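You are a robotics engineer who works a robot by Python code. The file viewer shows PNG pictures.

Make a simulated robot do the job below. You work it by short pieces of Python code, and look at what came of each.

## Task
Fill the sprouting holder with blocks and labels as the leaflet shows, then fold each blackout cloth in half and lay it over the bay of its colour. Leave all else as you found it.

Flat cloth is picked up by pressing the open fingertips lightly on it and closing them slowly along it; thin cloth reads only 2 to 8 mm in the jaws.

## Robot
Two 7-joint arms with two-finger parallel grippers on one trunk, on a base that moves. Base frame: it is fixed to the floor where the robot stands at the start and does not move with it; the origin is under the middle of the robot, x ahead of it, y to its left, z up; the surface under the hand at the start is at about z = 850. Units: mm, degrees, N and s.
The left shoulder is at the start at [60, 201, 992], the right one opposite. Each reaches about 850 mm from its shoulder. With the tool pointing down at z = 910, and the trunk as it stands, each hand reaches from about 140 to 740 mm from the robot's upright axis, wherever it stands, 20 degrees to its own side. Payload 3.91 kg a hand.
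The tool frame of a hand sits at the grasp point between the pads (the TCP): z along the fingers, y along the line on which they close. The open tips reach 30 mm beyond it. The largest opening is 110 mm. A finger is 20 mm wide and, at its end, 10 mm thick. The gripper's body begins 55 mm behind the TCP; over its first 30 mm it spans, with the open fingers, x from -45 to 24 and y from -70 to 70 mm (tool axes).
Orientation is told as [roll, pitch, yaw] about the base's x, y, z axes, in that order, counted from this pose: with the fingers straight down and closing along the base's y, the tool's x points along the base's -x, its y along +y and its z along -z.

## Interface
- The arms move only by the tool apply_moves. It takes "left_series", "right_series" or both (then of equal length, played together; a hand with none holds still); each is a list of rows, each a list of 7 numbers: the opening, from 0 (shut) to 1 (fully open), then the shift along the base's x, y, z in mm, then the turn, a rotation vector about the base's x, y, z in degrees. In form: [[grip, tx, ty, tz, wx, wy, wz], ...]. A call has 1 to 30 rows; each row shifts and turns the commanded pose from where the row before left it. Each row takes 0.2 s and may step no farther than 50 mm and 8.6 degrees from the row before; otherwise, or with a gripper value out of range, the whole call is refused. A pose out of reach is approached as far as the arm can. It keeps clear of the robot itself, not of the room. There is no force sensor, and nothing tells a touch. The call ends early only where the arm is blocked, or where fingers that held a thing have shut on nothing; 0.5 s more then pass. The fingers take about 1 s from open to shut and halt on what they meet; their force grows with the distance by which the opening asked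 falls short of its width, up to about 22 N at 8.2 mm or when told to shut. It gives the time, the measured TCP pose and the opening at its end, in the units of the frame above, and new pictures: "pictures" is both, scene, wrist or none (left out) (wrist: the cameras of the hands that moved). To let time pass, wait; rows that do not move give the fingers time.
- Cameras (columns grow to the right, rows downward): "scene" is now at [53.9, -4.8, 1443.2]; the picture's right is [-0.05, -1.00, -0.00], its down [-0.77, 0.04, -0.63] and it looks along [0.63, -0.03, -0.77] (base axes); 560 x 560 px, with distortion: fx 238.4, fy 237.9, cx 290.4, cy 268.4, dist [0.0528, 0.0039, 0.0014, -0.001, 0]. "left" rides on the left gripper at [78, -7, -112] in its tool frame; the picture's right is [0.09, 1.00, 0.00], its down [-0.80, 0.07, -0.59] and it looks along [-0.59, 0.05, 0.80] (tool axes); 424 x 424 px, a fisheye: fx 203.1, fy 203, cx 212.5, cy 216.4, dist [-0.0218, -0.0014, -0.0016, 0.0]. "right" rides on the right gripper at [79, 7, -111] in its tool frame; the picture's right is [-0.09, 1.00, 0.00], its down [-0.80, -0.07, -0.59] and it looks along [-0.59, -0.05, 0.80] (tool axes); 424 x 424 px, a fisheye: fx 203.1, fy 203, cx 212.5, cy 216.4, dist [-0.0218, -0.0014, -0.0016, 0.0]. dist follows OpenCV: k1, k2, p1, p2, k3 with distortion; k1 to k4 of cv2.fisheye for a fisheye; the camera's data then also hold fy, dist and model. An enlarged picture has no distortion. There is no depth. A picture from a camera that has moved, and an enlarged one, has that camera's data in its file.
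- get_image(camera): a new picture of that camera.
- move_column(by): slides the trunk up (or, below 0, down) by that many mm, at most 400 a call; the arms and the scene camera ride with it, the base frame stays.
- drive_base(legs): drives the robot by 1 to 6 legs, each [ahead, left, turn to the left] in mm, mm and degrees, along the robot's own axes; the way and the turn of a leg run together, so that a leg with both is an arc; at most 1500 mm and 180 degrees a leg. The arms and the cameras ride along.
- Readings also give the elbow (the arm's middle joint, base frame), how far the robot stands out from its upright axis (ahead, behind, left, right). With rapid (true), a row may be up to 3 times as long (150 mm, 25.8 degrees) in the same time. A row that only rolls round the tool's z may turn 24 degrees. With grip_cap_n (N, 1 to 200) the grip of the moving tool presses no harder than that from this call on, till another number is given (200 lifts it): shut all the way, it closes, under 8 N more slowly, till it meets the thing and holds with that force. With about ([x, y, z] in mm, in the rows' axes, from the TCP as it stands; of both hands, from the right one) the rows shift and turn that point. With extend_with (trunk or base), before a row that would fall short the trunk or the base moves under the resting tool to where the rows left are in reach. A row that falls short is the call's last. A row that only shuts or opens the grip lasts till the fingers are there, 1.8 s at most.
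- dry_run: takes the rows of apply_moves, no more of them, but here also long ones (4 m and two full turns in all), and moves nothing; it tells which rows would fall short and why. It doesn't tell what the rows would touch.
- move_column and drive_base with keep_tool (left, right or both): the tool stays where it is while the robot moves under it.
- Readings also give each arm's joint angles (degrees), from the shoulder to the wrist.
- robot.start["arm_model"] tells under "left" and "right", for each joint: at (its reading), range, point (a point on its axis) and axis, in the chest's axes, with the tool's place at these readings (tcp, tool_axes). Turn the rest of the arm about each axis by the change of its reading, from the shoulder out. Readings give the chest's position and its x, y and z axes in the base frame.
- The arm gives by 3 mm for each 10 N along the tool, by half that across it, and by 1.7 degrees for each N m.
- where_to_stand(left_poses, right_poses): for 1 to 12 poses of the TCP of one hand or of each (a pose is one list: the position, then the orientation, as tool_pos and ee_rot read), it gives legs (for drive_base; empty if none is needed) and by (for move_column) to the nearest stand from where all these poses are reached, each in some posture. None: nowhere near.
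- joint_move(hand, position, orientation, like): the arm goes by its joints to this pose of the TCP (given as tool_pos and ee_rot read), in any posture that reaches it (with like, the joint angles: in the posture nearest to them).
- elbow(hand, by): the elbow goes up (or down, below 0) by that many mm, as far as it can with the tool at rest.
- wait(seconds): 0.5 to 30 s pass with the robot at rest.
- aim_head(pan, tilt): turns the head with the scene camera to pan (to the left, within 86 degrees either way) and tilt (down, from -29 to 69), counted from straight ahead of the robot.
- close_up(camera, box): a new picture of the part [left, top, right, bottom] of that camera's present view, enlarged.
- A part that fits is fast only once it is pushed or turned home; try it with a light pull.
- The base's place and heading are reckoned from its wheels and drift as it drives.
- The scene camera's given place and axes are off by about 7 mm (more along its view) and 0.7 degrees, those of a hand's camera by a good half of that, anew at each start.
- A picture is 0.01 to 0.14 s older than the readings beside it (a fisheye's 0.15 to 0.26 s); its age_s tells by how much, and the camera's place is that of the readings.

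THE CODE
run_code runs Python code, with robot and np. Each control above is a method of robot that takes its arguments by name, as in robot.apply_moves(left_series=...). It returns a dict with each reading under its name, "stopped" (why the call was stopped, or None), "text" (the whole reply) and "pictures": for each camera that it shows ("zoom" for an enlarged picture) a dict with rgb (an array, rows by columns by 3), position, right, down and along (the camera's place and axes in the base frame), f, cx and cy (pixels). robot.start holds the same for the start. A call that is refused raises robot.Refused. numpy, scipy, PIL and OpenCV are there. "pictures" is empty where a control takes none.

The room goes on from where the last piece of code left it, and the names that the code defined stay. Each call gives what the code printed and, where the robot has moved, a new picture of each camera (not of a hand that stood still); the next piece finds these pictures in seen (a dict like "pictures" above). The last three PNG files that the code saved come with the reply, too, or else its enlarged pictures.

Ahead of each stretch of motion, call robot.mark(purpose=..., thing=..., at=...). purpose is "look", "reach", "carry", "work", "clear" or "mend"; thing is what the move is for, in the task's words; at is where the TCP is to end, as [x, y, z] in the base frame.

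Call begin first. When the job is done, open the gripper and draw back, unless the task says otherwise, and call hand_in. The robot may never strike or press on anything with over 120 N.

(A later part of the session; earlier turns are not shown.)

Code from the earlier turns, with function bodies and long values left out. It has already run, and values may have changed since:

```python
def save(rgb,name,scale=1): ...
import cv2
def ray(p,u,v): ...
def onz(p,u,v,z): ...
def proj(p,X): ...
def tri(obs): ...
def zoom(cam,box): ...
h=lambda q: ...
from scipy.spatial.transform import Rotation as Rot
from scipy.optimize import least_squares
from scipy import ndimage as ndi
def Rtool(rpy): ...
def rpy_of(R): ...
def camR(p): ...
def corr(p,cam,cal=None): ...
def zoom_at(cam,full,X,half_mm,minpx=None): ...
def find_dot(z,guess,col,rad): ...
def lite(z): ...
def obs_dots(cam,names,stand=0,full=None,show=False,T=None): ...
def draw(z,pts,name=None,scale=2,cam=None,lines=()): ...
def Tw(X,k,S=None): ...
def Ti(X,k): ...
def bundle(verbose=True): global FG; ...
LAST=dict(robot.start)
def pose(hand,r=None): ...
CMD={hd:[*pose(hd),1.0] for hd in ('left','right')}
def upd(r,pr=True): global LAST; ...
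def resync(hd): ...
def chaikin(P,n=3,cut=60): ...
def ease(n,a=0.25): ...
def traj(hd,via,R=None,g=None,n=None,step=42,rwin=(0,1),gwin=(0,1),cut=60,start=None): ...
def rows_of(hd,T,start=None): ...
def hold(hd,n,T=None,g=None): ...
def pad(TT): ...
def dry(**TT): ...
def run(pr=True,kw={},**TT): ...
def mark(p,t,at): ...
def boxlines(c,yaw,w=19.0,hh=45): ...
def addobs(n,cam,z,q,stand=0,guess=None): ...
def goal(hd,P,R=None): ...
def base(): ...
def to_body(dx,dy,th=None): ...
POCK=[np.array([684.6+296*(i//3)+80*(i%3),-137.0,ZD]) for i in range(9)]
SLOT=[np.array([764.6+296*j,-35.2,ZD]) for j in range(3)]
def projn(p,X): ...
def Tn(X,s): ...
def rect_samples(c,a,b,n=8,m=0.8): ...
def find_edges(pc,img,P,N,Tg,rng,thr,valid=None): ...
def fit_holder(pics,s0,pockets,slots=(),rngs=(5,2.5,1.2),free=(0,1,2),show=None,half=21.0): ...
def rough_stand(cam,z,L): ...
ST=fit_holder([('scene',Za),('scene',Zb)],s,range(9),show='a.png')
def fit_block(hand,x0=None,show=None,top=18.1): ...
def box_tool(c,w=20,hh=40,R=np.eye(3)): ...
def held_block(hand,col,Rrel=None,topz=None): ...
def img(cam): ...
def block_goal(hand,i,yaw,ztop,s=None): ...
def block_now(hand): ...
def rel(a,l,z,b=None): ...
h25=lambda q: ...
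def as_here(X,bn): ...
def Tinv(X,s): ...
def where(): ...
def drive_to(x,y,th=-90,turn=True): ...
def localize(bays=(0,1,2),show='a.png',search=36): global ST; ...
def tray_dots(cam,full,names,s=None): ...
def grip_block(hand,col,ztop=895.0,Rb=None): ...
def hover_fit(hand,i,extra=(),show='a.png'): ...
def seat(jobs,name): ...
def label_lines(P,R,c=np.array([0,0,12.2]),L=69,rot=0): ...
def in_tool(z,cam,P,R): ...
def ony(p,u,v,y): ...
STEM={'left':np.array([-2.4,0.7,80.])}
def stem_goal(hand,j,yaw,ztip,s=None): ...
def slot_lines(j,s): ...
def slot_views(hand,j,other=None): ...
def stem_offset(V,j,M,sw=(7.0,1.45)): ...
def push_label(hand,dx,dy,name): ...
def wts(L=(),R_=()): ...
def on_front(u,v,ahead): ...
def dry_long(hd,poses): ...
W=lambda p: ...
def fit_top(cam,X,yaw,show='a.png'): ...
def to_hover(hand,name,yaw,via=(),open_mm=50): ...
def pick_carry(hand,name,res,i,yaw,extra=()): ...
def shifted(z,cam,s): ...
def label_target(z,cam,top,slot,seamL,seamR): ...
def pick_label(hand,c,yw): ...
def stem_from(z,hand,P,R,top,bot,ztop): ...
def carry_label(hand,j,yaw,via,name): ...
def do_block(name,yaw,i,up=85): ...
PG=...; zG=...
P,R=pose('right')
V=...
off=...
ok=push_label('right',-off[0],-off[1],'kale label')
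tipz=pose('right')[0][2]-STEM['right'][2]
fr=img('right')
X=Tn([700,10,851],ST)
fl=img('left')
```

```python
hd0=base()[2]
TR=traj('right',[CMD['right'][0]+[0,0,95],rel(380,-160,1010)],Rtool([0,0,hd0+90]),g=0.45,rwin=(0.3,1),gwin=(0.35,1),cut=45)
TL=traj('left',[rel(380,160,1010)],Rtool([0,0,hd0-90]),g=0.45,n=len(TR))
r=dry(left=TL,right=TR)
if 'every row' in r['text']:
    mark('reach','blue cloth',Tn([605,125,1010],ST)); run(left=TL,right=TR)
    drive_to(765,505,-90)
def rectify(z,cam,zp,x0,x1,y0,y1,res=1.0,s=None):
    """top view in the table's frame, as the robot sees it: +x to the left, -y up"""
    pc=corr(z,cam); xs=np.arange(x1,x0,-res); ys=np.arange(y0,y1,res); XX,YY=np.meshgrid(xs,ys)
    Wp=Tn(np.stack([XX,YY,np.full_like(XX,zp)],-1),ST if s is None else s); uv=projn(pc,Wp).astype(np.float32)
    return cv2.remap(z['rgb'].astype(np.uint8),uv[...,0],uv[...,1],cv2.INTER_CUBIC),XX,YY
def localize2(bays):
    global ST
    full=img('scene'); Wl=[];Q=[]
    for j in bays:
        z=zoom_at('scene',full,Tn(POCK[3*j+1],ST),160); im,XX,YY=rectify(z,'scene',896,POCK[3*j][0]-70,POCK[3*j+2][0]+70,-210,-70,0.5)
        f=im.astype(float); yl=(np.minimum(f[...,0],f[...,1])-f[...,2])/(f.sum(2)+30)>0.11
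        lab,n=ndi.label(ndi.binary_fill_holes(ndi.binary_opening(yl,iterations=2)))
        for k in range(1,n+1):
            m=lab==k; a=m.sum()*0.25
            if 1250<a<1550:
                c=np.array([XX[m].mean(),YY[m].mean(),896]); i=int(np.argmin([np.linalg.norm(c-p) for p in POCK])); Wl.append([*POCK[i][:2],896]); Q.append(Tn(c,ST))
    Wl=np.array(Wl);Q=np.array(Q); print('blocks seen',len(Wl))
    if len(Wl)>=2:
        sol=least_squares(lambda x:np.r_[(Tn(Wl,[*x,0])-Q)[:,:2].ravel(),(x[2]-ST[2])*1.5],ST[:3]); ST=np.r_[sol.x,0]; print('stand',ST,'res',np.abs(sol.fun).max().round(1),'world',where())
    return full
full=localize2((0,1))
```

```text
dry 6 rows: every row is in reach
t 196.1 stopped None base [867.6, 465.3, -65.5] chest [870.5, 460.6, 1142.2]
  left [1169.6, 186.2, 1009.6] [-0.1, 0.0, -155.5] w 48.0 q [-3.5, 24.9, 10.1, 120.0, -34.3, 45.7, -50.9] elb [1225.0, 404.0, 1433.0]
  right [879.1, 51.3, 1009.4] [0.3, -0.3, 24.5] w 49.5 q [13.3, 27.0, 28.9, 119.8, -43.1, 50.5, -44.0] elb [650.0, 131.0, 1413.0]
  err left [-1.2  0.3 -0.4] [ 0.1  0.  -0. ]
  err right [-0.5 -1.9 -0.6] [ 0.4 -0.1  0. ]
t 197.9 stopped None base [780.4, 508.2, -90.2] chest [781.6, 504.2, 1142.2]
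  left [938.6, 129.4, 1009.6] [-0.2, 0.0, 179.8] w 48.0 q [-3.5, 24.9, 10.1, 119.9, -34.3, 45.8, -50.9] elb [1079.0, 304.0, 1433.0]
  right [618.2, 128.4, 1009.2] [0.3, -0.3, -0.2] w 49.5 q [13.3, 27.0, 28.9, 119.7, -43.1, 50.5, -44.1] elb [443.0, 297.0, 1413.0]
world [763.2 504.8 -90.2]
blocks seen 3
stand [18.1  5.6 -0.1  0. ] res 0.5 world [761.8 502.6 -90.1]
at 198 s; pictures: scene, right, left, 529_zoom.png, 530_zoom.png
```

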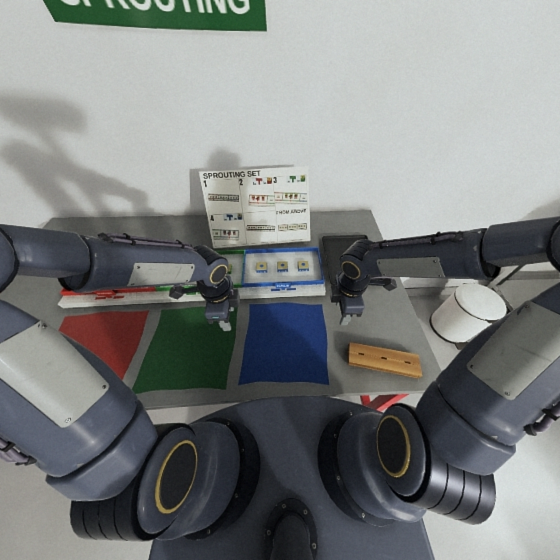

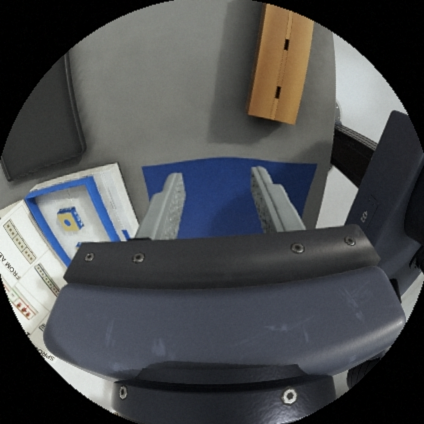

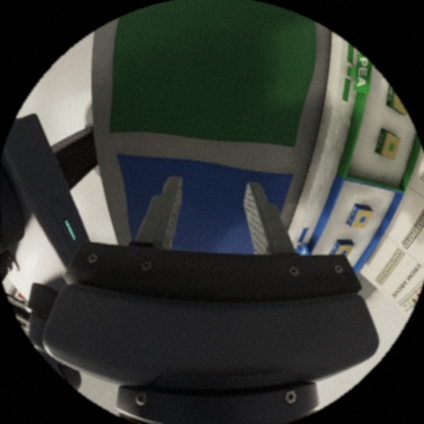

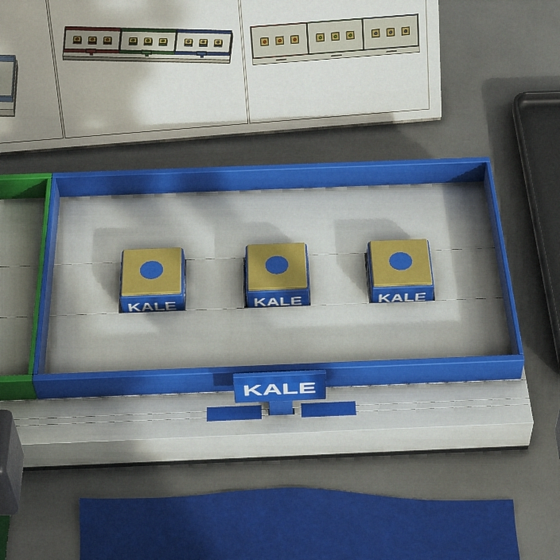

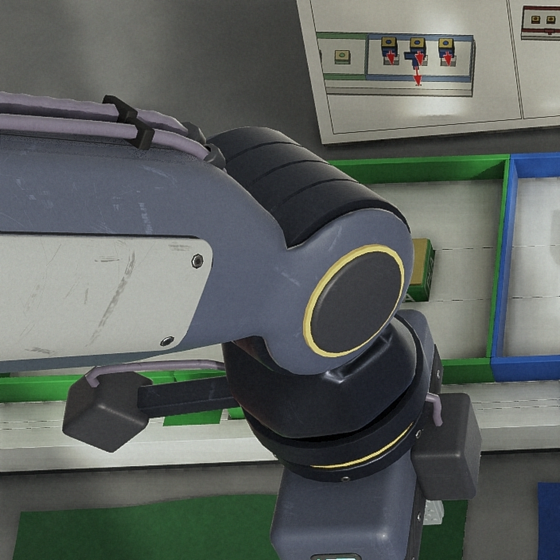

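```python
def colmask(im,col):
    f=im.astype(float); s=f.sum(2)+20; r,g,b=[f[...,i]/s for i in range(3)]
    return {'R':r-g>0.15,'G':(g-r>0.08)&(g-b>0.08),'B':b-r>0.15}[col]
def cloth_outline(j,col,show='a.png'):
    cx=POCK[3*j+1][0]; z=zoom_at('scene',img('scene'),Tn([cx,137,852],ST),175)
    im,XX,YY=rectify(z,'scene',852,cx-165,cx+165,-15,310,0.4); m=ndi.binary_opening(colmask(im,col),iterations=2); lab,n=ndi.label(m); m=lab==lab[lab.shape[0]//2,lab.shape[1]//2]
    Wp=np.stack([XX[m],YY[m]],1); cs=[Wp[np.argmax(Wp@[a,b])] for a,b in [(1,-1),(-1,-1),(-1,1),(1,1)]]
    print('corners',np.array(cs).round(1).tolist(),'centre',Wp.mean(0),'area',round(m.sum()*0.16))
    for dx in (-115,-100,-50,0,50,100,115):
        k=np.argmin(np.abs(XX[0]-(Wp[:,0].mean()+dx))); ys=YY[:,k][m[:,k]]; print(dx,round(ys.min(),1),round(ys.max(),1),'mid',round((ys.min()+ys.max())/2,1))
    k=np.argmin(np.abs(YY[:,0]-Wp[:,1].mean())); xs=XX[k][m[k]]; print('midline x',xs.min().round(1),xs.max().round(1))
    save(im,show); return np.array(cs),Wp.mean(0),(xs.min(),xs.max())
CB=cloth_outline(0,'B')
```

```text
corners [[886.4, 2.2], [629.2, 15.0], [643.6, 276.2], [902.4, 264.2]] centre [762.2 135.7] area 67202
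-115 14.6 276.2 mid 145.4
-100 14.2 273.8 mid 144.0
-50 7.8 266.2 mid 137.0
0 0.6 265.0 mid 132.8
50 3.0 260.6 mid 131.8
100 3.4 260.2 mid 131.8
115 2.6 261.8 mid 132.2
midline x 628.4 892.4
at 198 s; pictures: a.png
```

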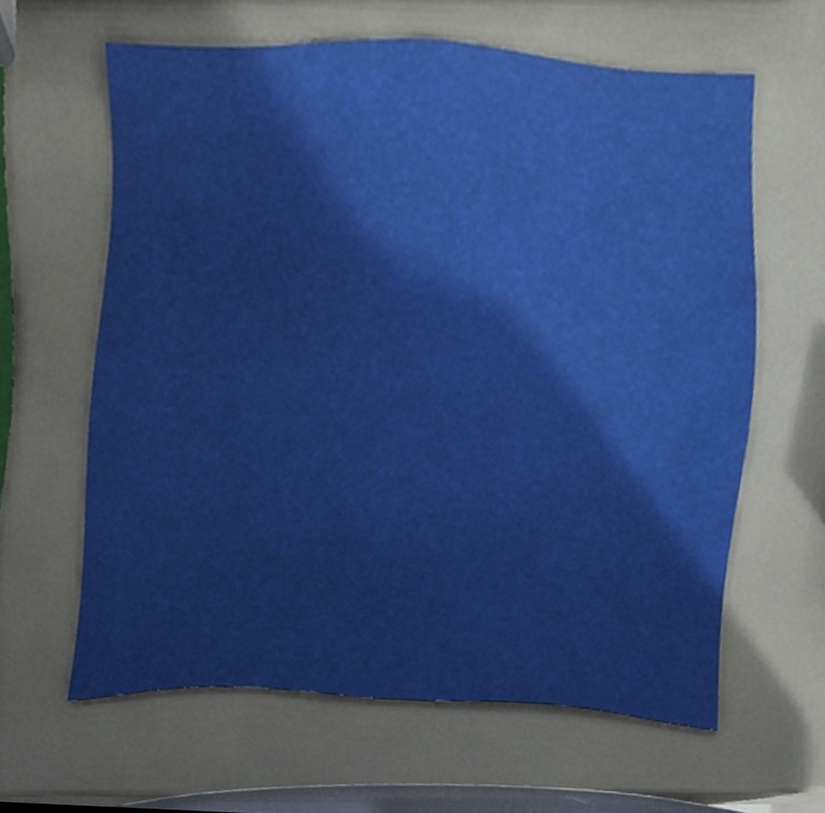

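```python
YAW0={'left':180,'right':0}; SG={'left':1,'right':-1}; HALF=105
def bar_pose(hd,cx,cy,cz,tilt=0,yaw=0,half=None):
    """pose of a hand whose fingertips hold an end of a line centred at (cx,cy,cz), table frame"""
    half=HALF if half is None else half
    Rz=Rot.from_euler('z',yaw+ST[2],degrees=True).as_matrix(); R=Rz@Rot.from_euler('x',-tilt,degrees=True).as_matrix()@Rtool([0,0,YAW0[hd]])
    tip=Tn([cx,cy,cz],ST)+Rz@[SG[hd]*half,0,0]; return tip-30*R[:,2],R
HH=('left','right')
for hd in HH:
    print(hd,end=' '); dry_long(hd,[bar_pose(hd,*a) for a in [(761.5,138,852,0,-3),(761.5,138,1070,0,-3),(764.6,-60,1070,10,0),(764.6,-210,1040,20,0),(764.6,-210,990,20,0),(764.6,-97,908,50,0),(764.6,-50,970,50,0)]])
def touch_cloth(cx,cy,yaw,name,open_mm=60,via_up=None):
    G={hd:goal(hd,*bar_pose(hd,cx,cy,856,0,yaw)) for hd in HH}
    T={hd:traj(hd,[G[hd][0]+[0,0,70],G[hd][0]],G[hd][1],g=open_mm/110,cut=45,gwin=(0,0.7),rwin=(0,0.8),step=35) for hd in HH}
    n=max(len(t) for t in T.values()); T={hd:traj(hd,[G[hd][0]+[0,0,70],G[hd][0]],G[hd][1],g=open_mm/110,cut=45,gwin=(0,0.7),rwin=(0,0.8),n=n) for hd in HH}
    mark('reach',name,G['left'][0]-[0,0,5]); run(pr=False,**T)
    e0={hd:pose(hd)[0]-CMD[hd][0] for hd in HH}; print({hd:LAST[hd+'_tool_pos'] for hd in HH},e0)
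    G={hd:goal(hd,*bar_pose(hd,cx,cy,849.5,0,yaw)) for hd in HH}
    run(pr=False,**{hd:traj(hd,G[hd][0],n=2) for hd in HH})
    for hd in HH: print(hd,LAST[hd+'_tool_pos'],'lag',pose(hd)[0]-CMD[hd][0]-e0[hd],'w',LAST[hd+'_width'])
    return e0
E0=touch_cloth(761.5,137.8,-3,'blue cloth')
for hd,nm in (('left','a.png'),('right','b.png')):
    P,R=pose(hd); save(zoom_at(hd,img(hd),P+R@[0,0,30],60)['rgb'],nm,2)
```

```text
left every row is in reach
right every row is in reach
{'left': [884.6, 138.5, 885.6], 'right': [674.5, 149.4, 886.1]} {'left': array([-0. ,  0.7, -0.4]), 'right': array([-0.4,  0.4,  0.1])}
left [884.5, 137.9, 881.7] lag [-0.1  0.1  2.2] w 60.1
right [674.6, 149.4, 881.5] lag [-0.3  0.4  2. ] w 59.7
at 200 s; pictures: scene, right, left, a.png, b.png
```

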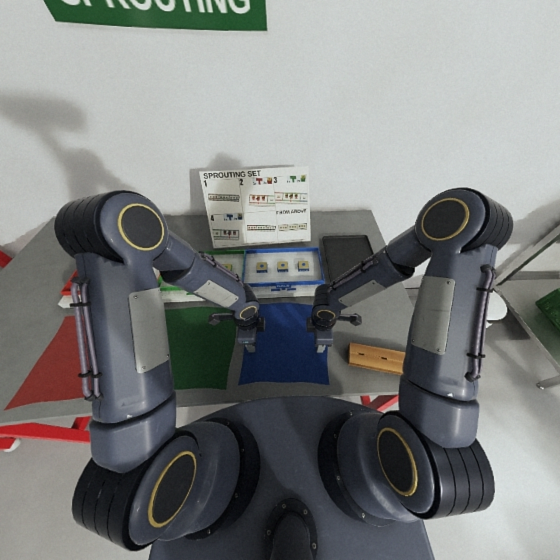

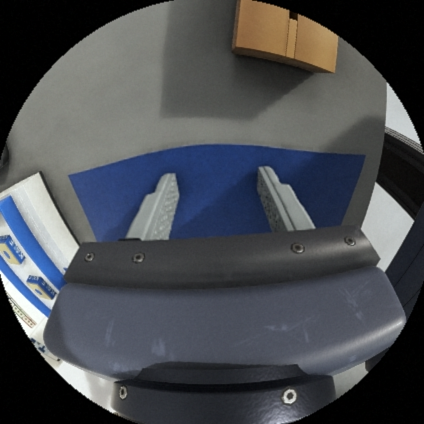

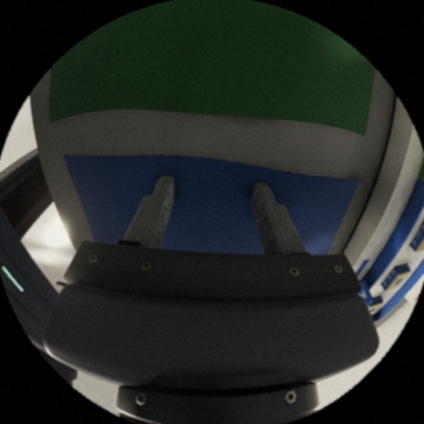

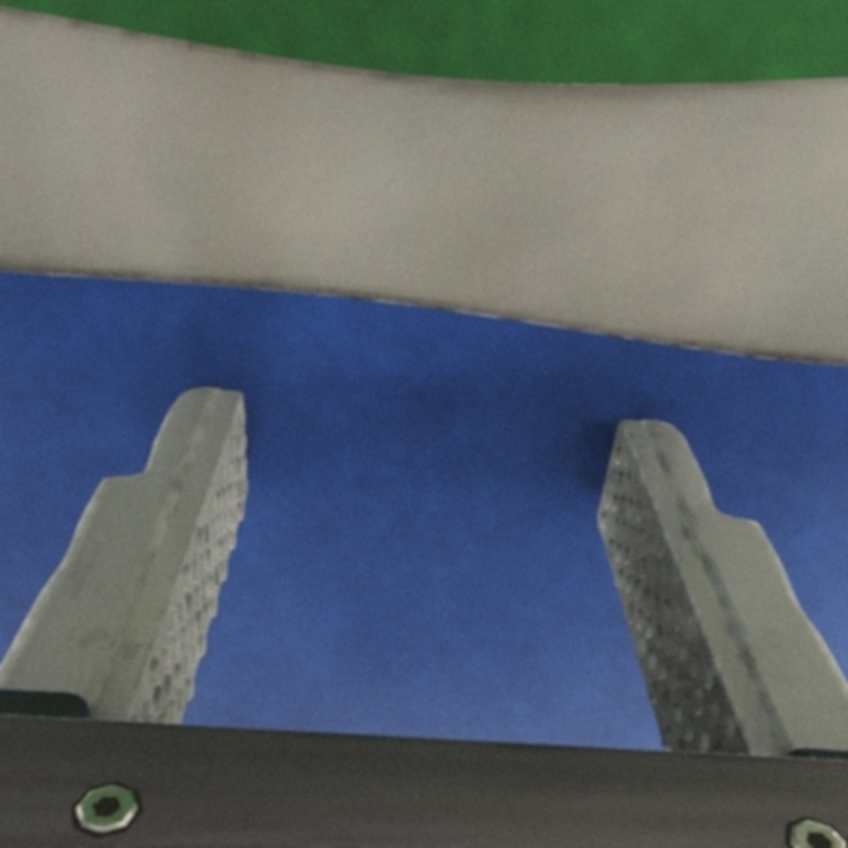

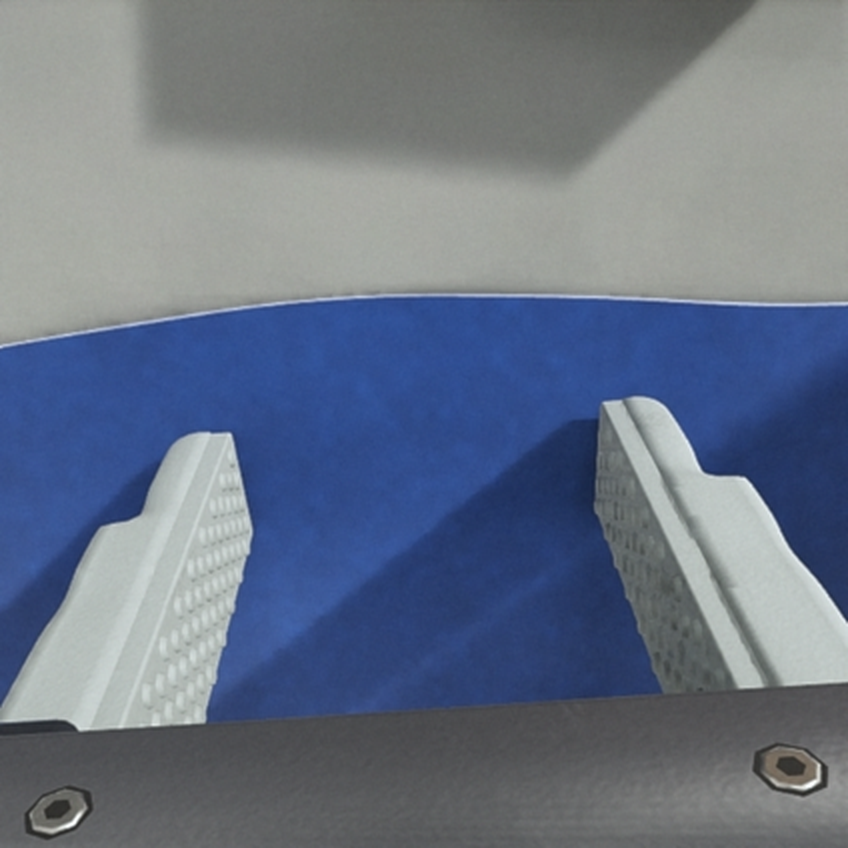

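```python
def pinch(name,up=0.5):
    mark('work',name,CMD['left'][0])
    T={hd:[(CMD[hd][0]+[0,0,up*min(1,(k+1)/2)],CMD[hd][1],w/110) for k,w in enumerate([54,48,42,36,30,24,18,12,0,0])] for hd in HH}
    run(pr=False,**T)
    for hd in HH: print(hd,LAST[hd+'_tool_pos'],'w',LAST[hd+'_width'])
def hand_views(half=70,dz=30):
    for hd,nm in (('left','a.png'),('right','b.png')):
        P,R=pose(hd); save(zoom_at(hd,img(hd),P+R@[0,0,dz],half)['rgb'],nm,2)
pinch('blue cloth'); hand_views()
save(zoom_at('scene',img('scene'),Tn([765,137,852],ST),175)['rgb'],'c.png',1.5)
```

```text
left [883.8, 138.3, 881.6] w 3.1
right [675.0, 148.6, 881.4] w 3.5
at 209 s; pictures: scene, right, left, a.png, b.png, c.png
```

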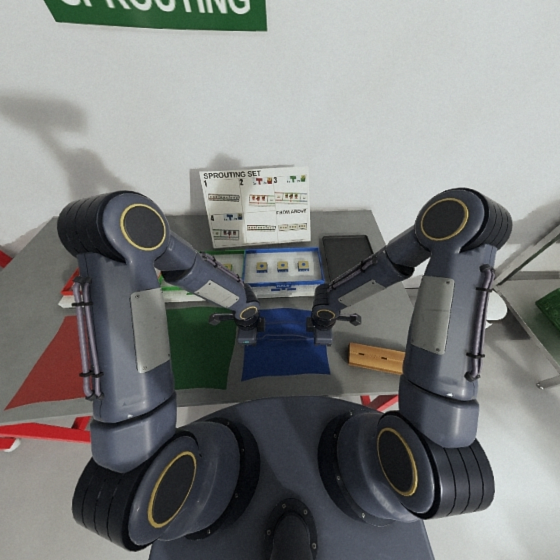

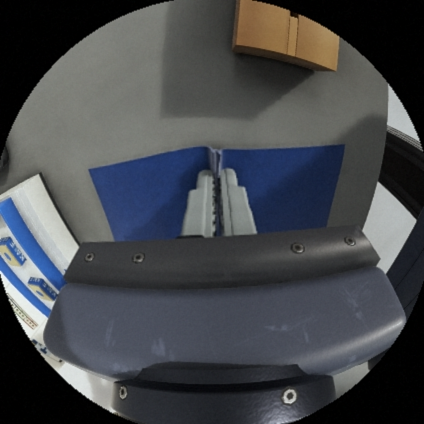

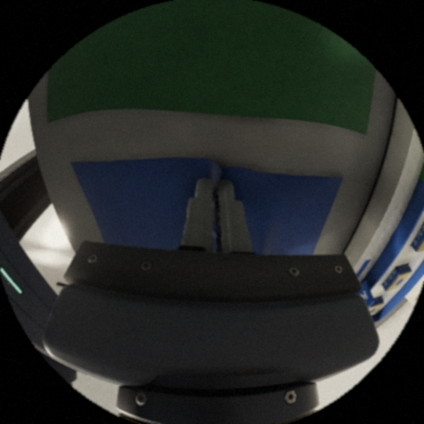

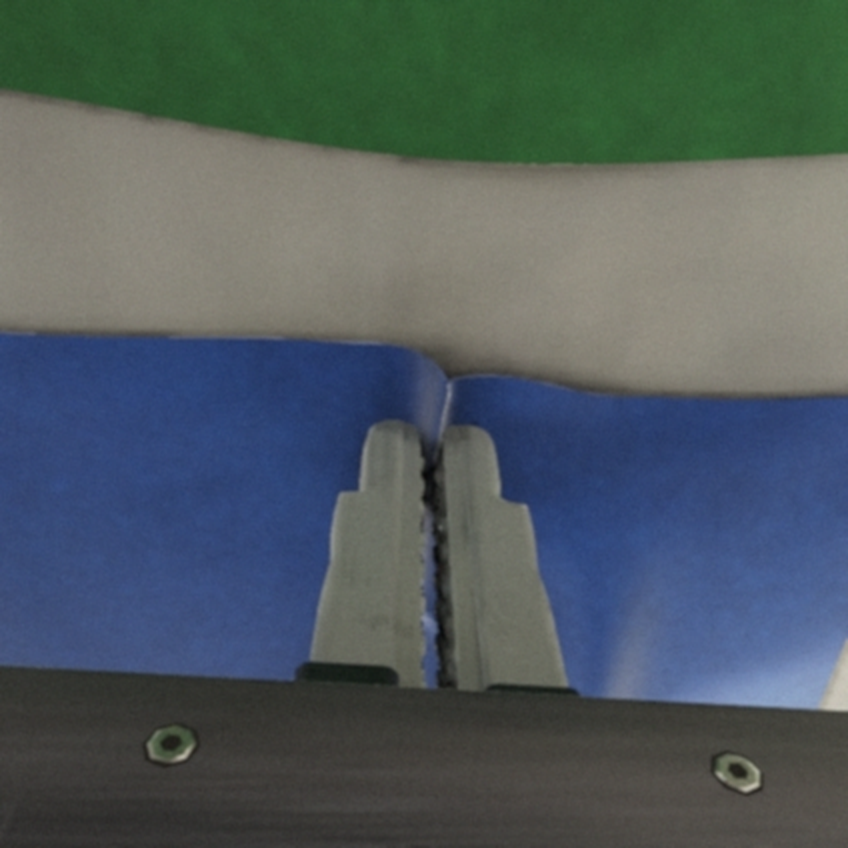

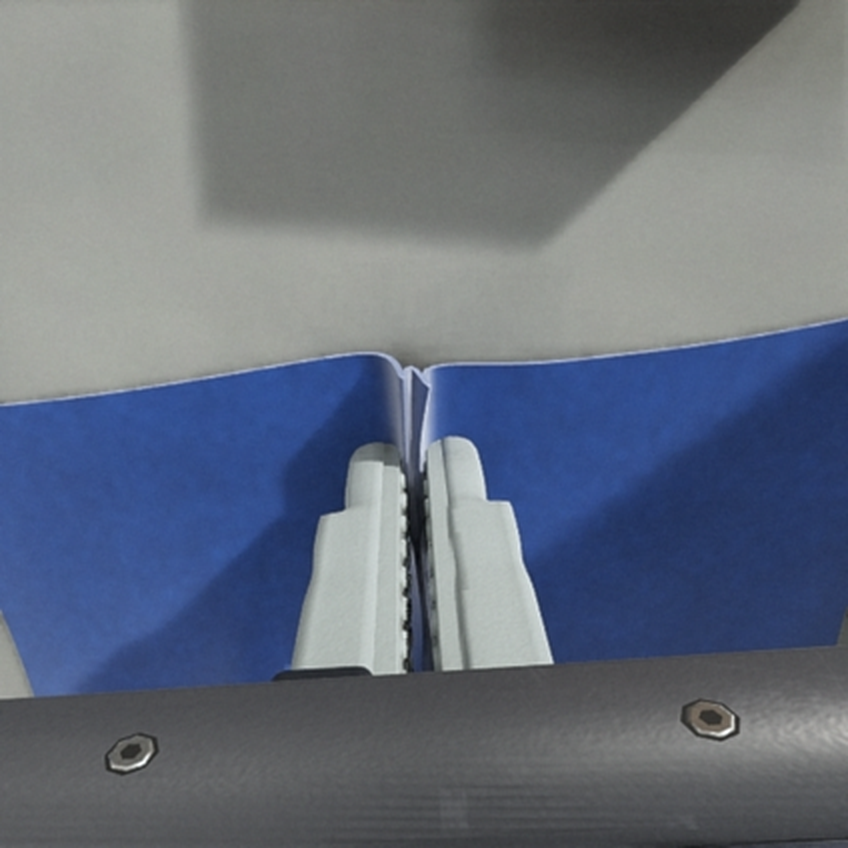

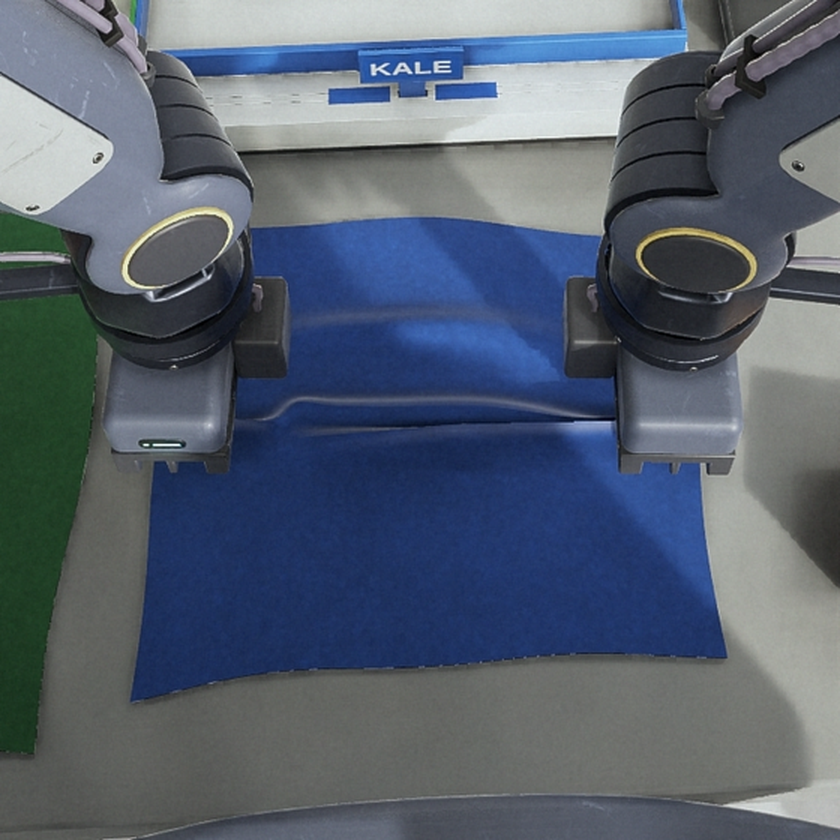

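```python
def halves(ql,qr):
    for hd,qs in (('left',ql),('right',qr)):
        pc=corr(img(hd),hd); P=pose(hd)[0]; print(hd,[(Tinv(onz(pc,*q,852),ST)-Tinv(P,ST))[:2].round(1) for q in qs])
halves([(72,162),(341,178)],[(346,145),(89,169)])
def bar_traj(W,n=None,step=25,cut=50,g=None,start=None):
    """W: way points (cx,cy,cz,tilt,yaw[,half]) of the held line; the first one is where it is now"""
    W=np.array([list(w)+[HALF]*(6-len(w)) for w in W],float); sc=np.array([1,1,1,2.0,2.0,1]); C=chaikin(W*sc,cut=cut)
    L=np.r_[0,np.cumsum(np.linalg.norm(np.diff(C,axis=0),axis=1))]
    if n is None:
        n=2
        while np.diff(np.r_[0,ease(n,0.3)]).max()*L[-1]>step or max(np.abs(np.diff(np.interp(np.r_[0,ease(n,0.3)]*L[-1],L,C[:,3]/2))))>7: n+=1
    Q=[np.array([np.interp(s*L[-1],L,C[:,i]) for i in range(6)])/sc for s in ease(n,0.3)]
    T={}
    for hd in HH:
        T[hd]=[]
        for q in Q:
            P,R=bar_pose(hd,*q); T[hd].append((P-E0[hd],R,CMD[hd][2] if g is None else g))
    return T
T=bar_traj([(761.5,137.8,850,0,-3),(761.5,137.8,960,0,-3),(764.6,120,1010,0,0)],step=22)
mark('work','blue cloth',T['left'][-1][0]); run(**T)
hand_views(90,70)
save(zoom_at('scene',img('scene'),Tn([765,120,950],ST),175)['rgb'],'c.png',1.5)
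```

```text
left [array([ 28.7, 117.9]), array([  19.5, -107.6])]
right [array([-22.7, 105.7]), array([ -30.7, -100.5])]
t 211.8 stopped None base [780.4, 508.1, -90.1] chest [781.0, 504.4, 1142.5]
  left [887.8, 125.4, 1040.8] [0.0, 0.1, 180.0] w 2.7 q [-10.6, 25.7, 13.1, 115.3, -31.3, 52.1, -45.0] elb [1062.0, 302.0, 1438.0]
  right [678.2, 125.8, 1040.1] [0.1, 0.0, -0.1] w 3.5 q [3.6, 29.0, 31.6, 115.1, -40.1, 56.8, -36.5] elb [469.0, 283.0, 1417.0]
  err left [-0.1  0.5  0.4] [-0.  -0.1  0.1]
  err right [-0.1  0.4  0.2] [ 0.1 -0.  -0. ]
at 213 s; pictures: scene, right, left, a.png, b.png, c.png
```

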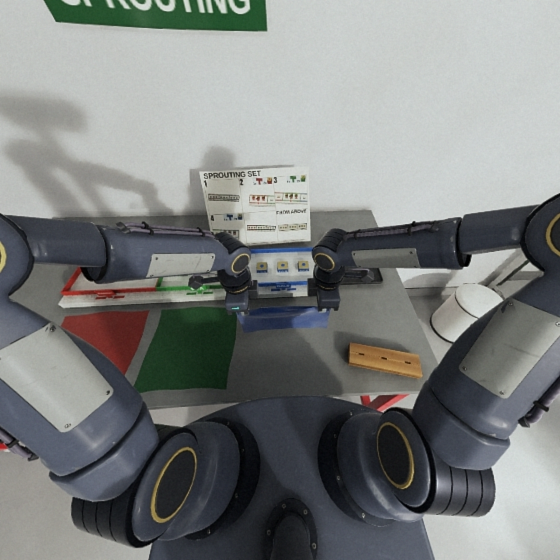

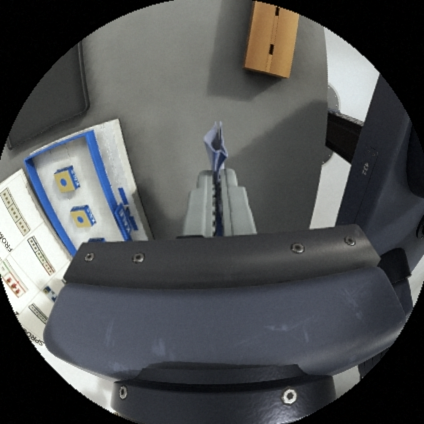

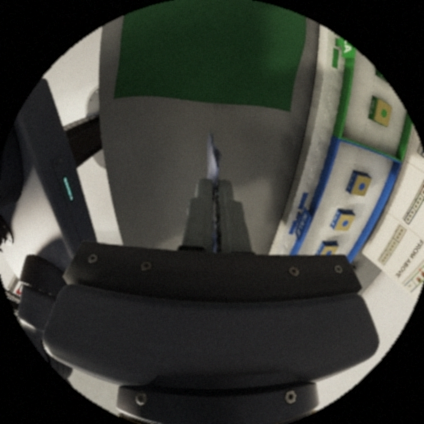

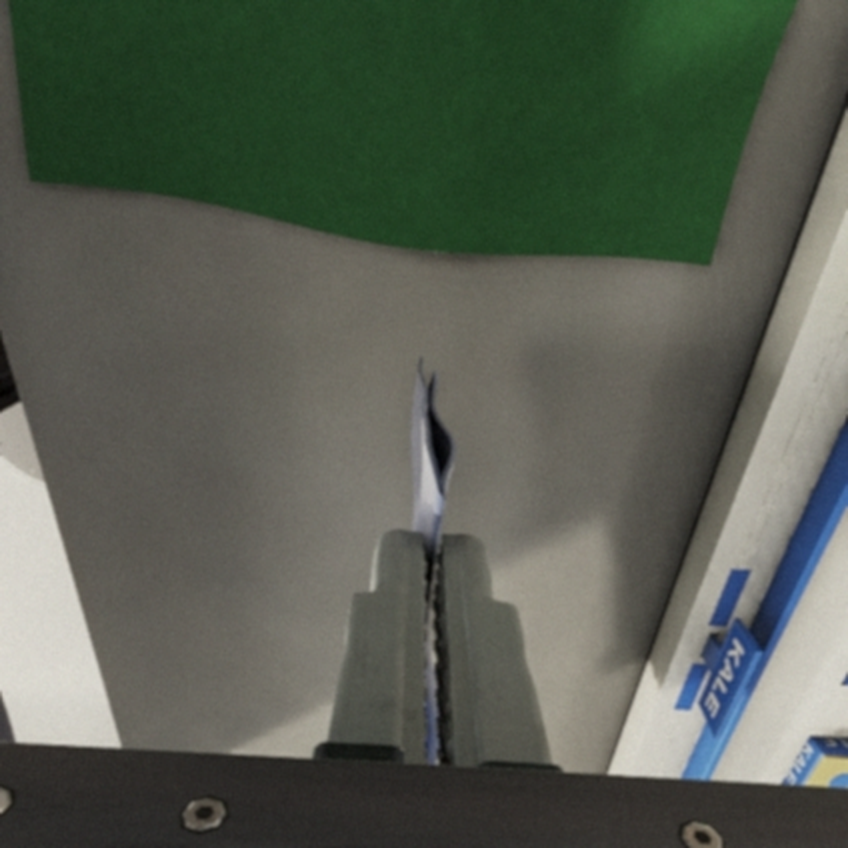

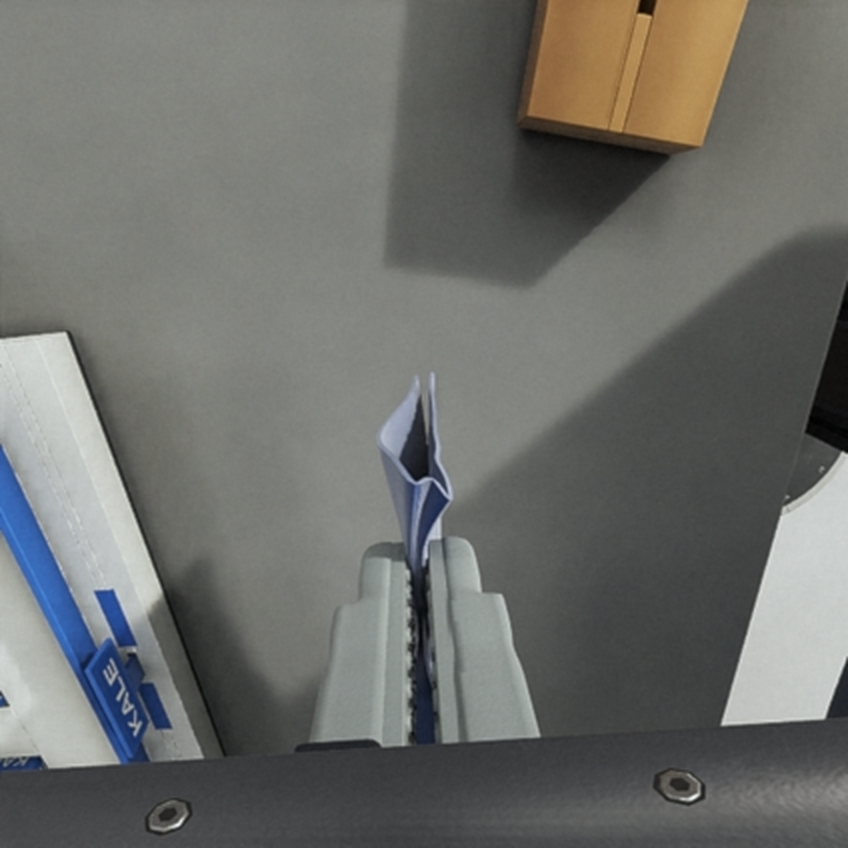

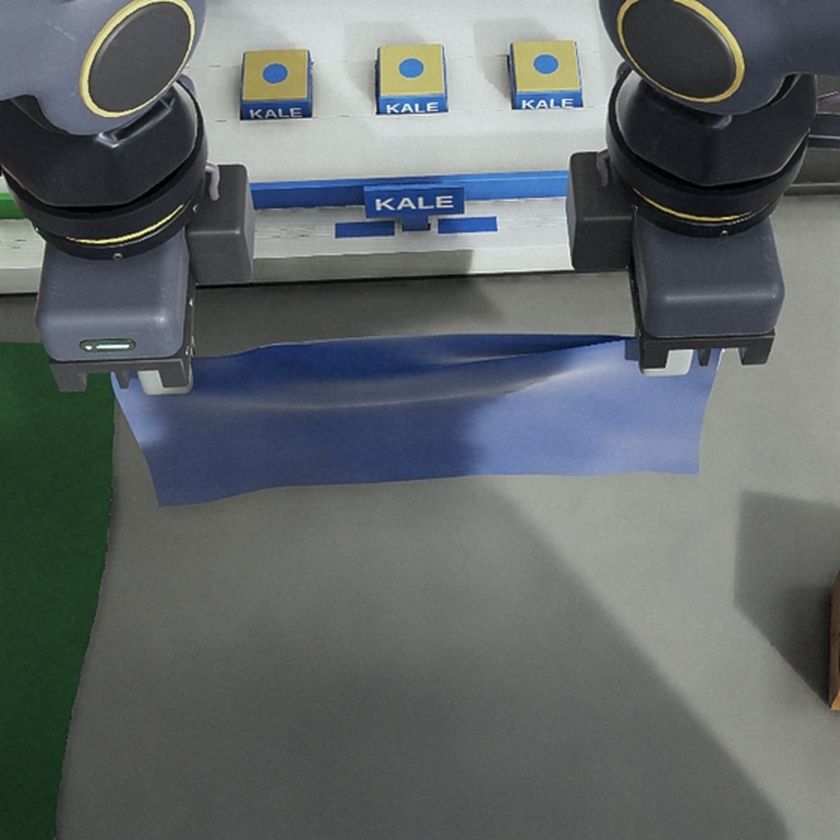

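```python
T=bar_traj([(764.6,120,1010,0,0),(764.6,50,1066,0,0),(764.6,-150,1066,10,0),(764.6,-203,1008,15,0)],step=28,cut=45)
r=dry(**T)
if 'every row' in r['text']:
    mark('carry','blue cloth',bar_pose('left',764.6,-96,906,50)[0]); run(**T)
    hand_views(90,70)
    save(zoom_at('scene',img('scene'),Tn([765,-170,930],ST),175)['rgb'],'c.png',1.5)
```

```text
dry 17 rows: every row is in reach
t 217.5 stopped None base [780.4, 508.1, -90.1] chest [781.1, 502.7, 1142.2]
  left [887.9, -190.5, 1037.3] [14.9, 0.1, -180.0] w 2.7 q [-7.9, 62.2, 10.2, 47.2, -35.4, 63.7, -66.8] elb [998.0, 150.0, 1305.0]
  right [678.4, -189.2, 1037.1] [-15.1, 0.2, 0.0] w 3.5 q [-2.8, 63.7, 25.1, 47.8, -49.8, 67.1, -61.5] elb [542.0, 144.0, 1288.0]
  err left [ 0.3 -0.1 -0.1] [ 0.1 -0.1  0.1]
  err right [0.4 0.7 0.2] [-0.1  0.2  0.1]
at 219 s; pictures: scene, right, left, a.png, b.png, c.png
```

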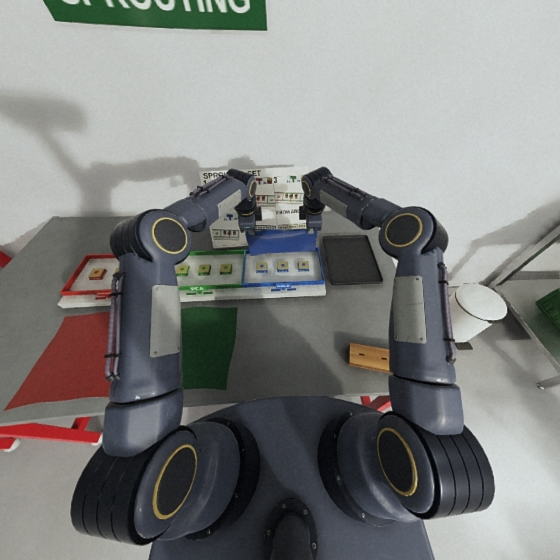

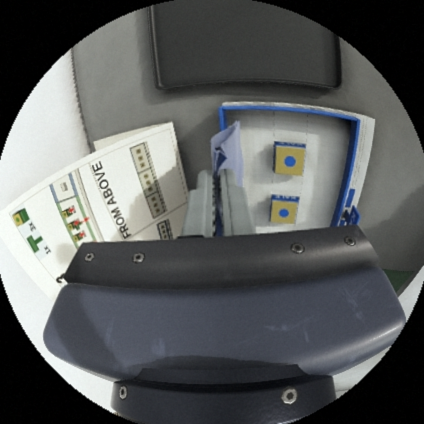

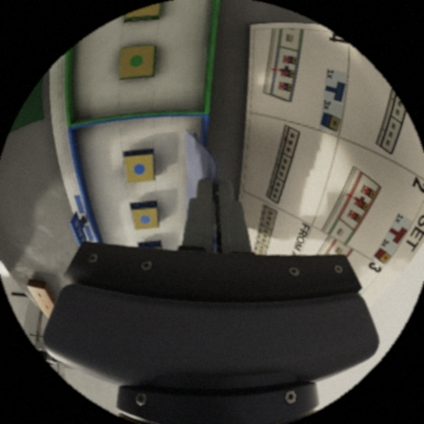

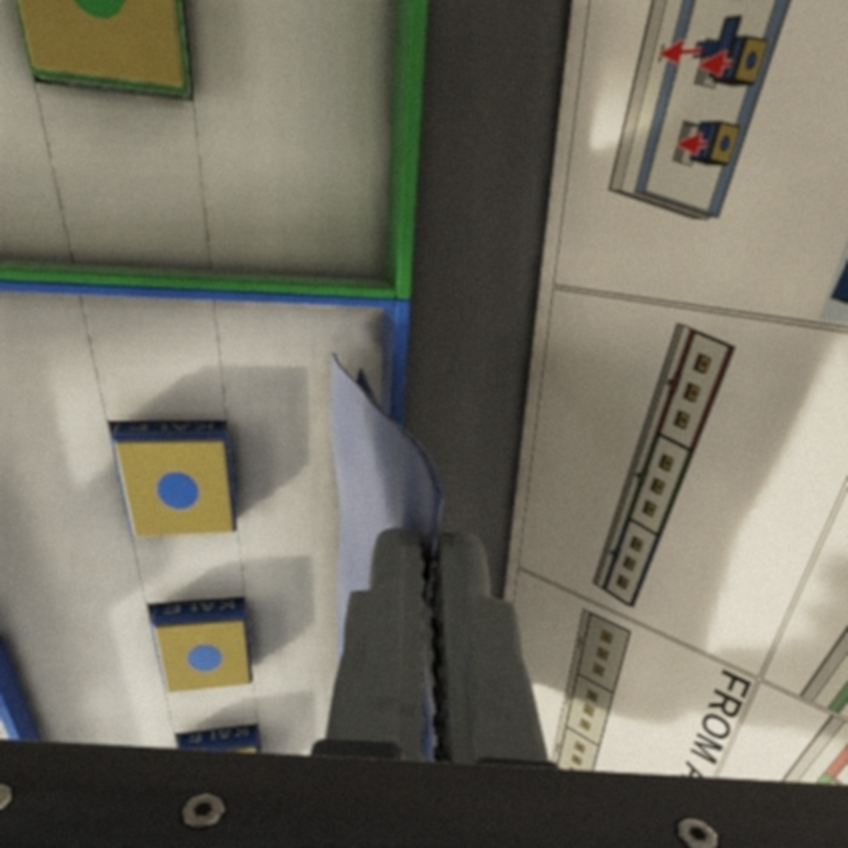

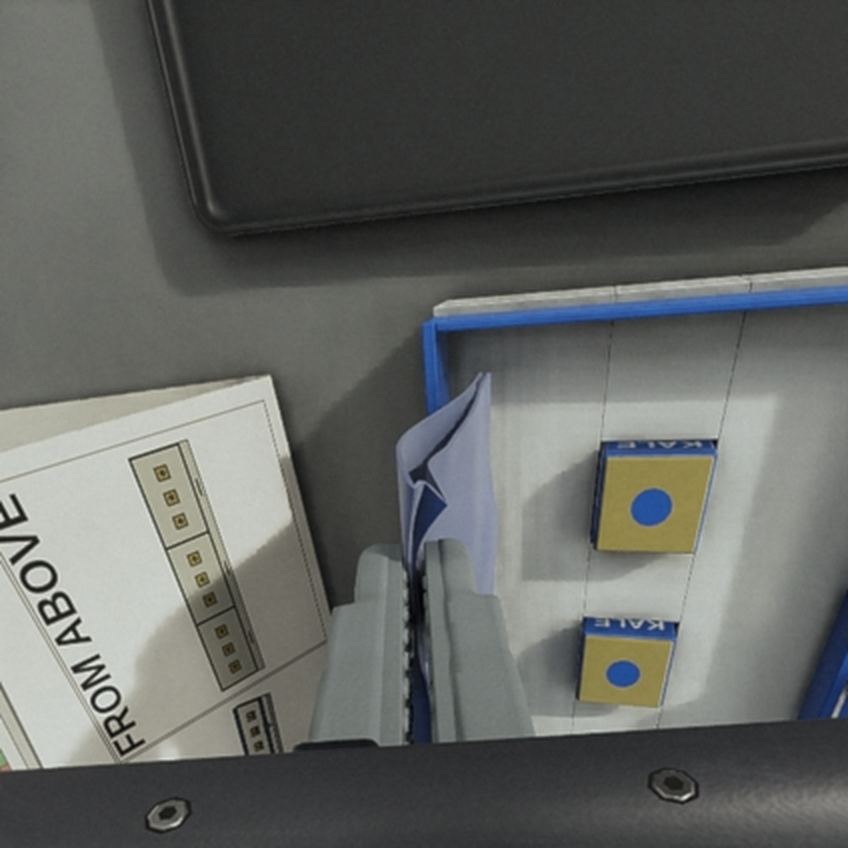

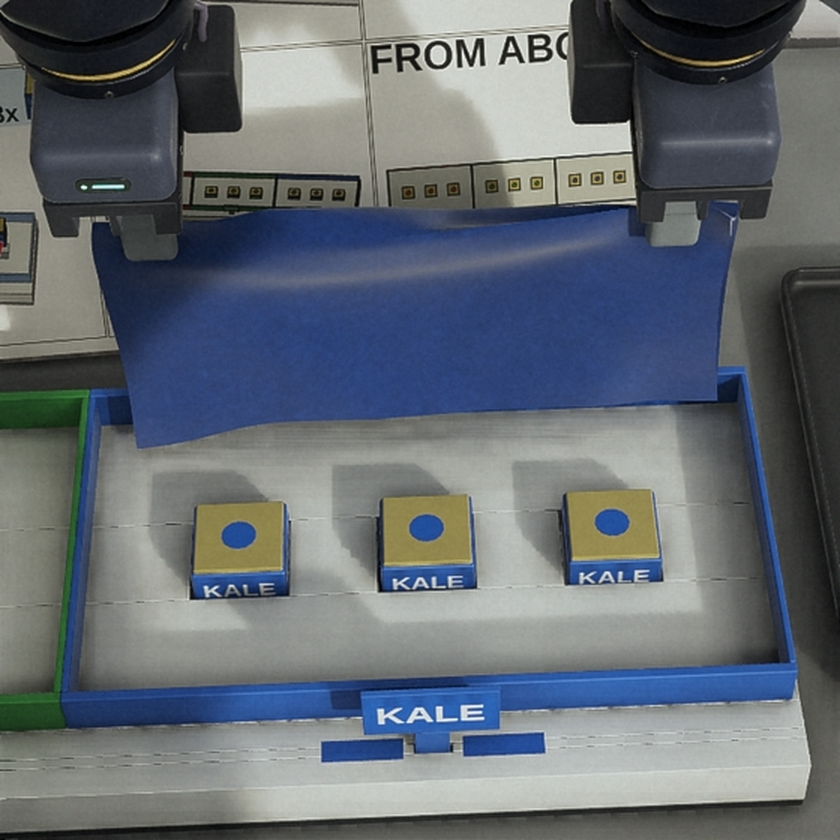

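```python
def zs(hd): P,R=pose(hd); return corr(zoom_at(hd,img(hd),P+R@[0,0,70],90),hd)
zc_=corr(zoom_at('scene',img('scene'),Tn([765,-170,930],ST),175),'scene'); h15=lambda q:((q[0]+.5)/1.5-.5,(q[1]+.5)/1.5-.5)
for hd,a,b_ in (('left',(139,448),(333,353)),('right',(717,400),(489,373))):
    X,r=tri([(zc_,*h15(a)),(zs(hd),*h(b_))]); print(hd,Tinv(X,ST),r)
T=bar_traj([(764.6,-203,1008,15,0),(764.6,-207,992,15,0),(764.6,-180,968,24,0),(764.6,-132,932,40,0),(764.6,-97,907,48,0)],step=13,cut=20)
r=dry(**T)
if 'every row' in r['text']:
    mark('work','blue cloth',T['left'][-1][0]); run(**T)
    hand_views(90,70)
    save(zoom_at('scene',img('scene'),Tn([765,-137,900],ST),175)['rgb'],'c.png',1.5)
```

```text
left [ 891.2 -200.7  883.6] [array([-0.1,  0. ]), array([0. , 0.1])]
right [ 632.7 -200.3  903.2] [array([-0.8, -0.4]), array([ 0.4, -0.8])]
dry 17 rows: every row is in reach
t 222.4 stopped None base [780.4, 508.1, -90.1] chest [780.4, 503.8, 1141.6]
  left [887.1, -70.0, 928.0] [48.2, 0.2, 180.0] w 2.7 q [-56.3, 83.6, -63.7, 108.3, -28.8, -30.6, -14.1] elb [733.0, 260.0, 1273.0]
  right [677.4, -67.8, 926.9] [-47.9, -0.1, -0.2] w 3.5 q [-3.8, 55.5, 8.3, 108.4, -141.1, 40.8, 43.8] elb [531.0, 169.0, 1328.0]
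  err left [-0.6 -0.2  0.5] [-0.2 -0.2  0.1]
  err right [-0.7  1.6 -0.1] [ 0.1 -0.1 -0.1]
at 222 s; pictures: scene, right, left, a.png, b.png, c.png
```

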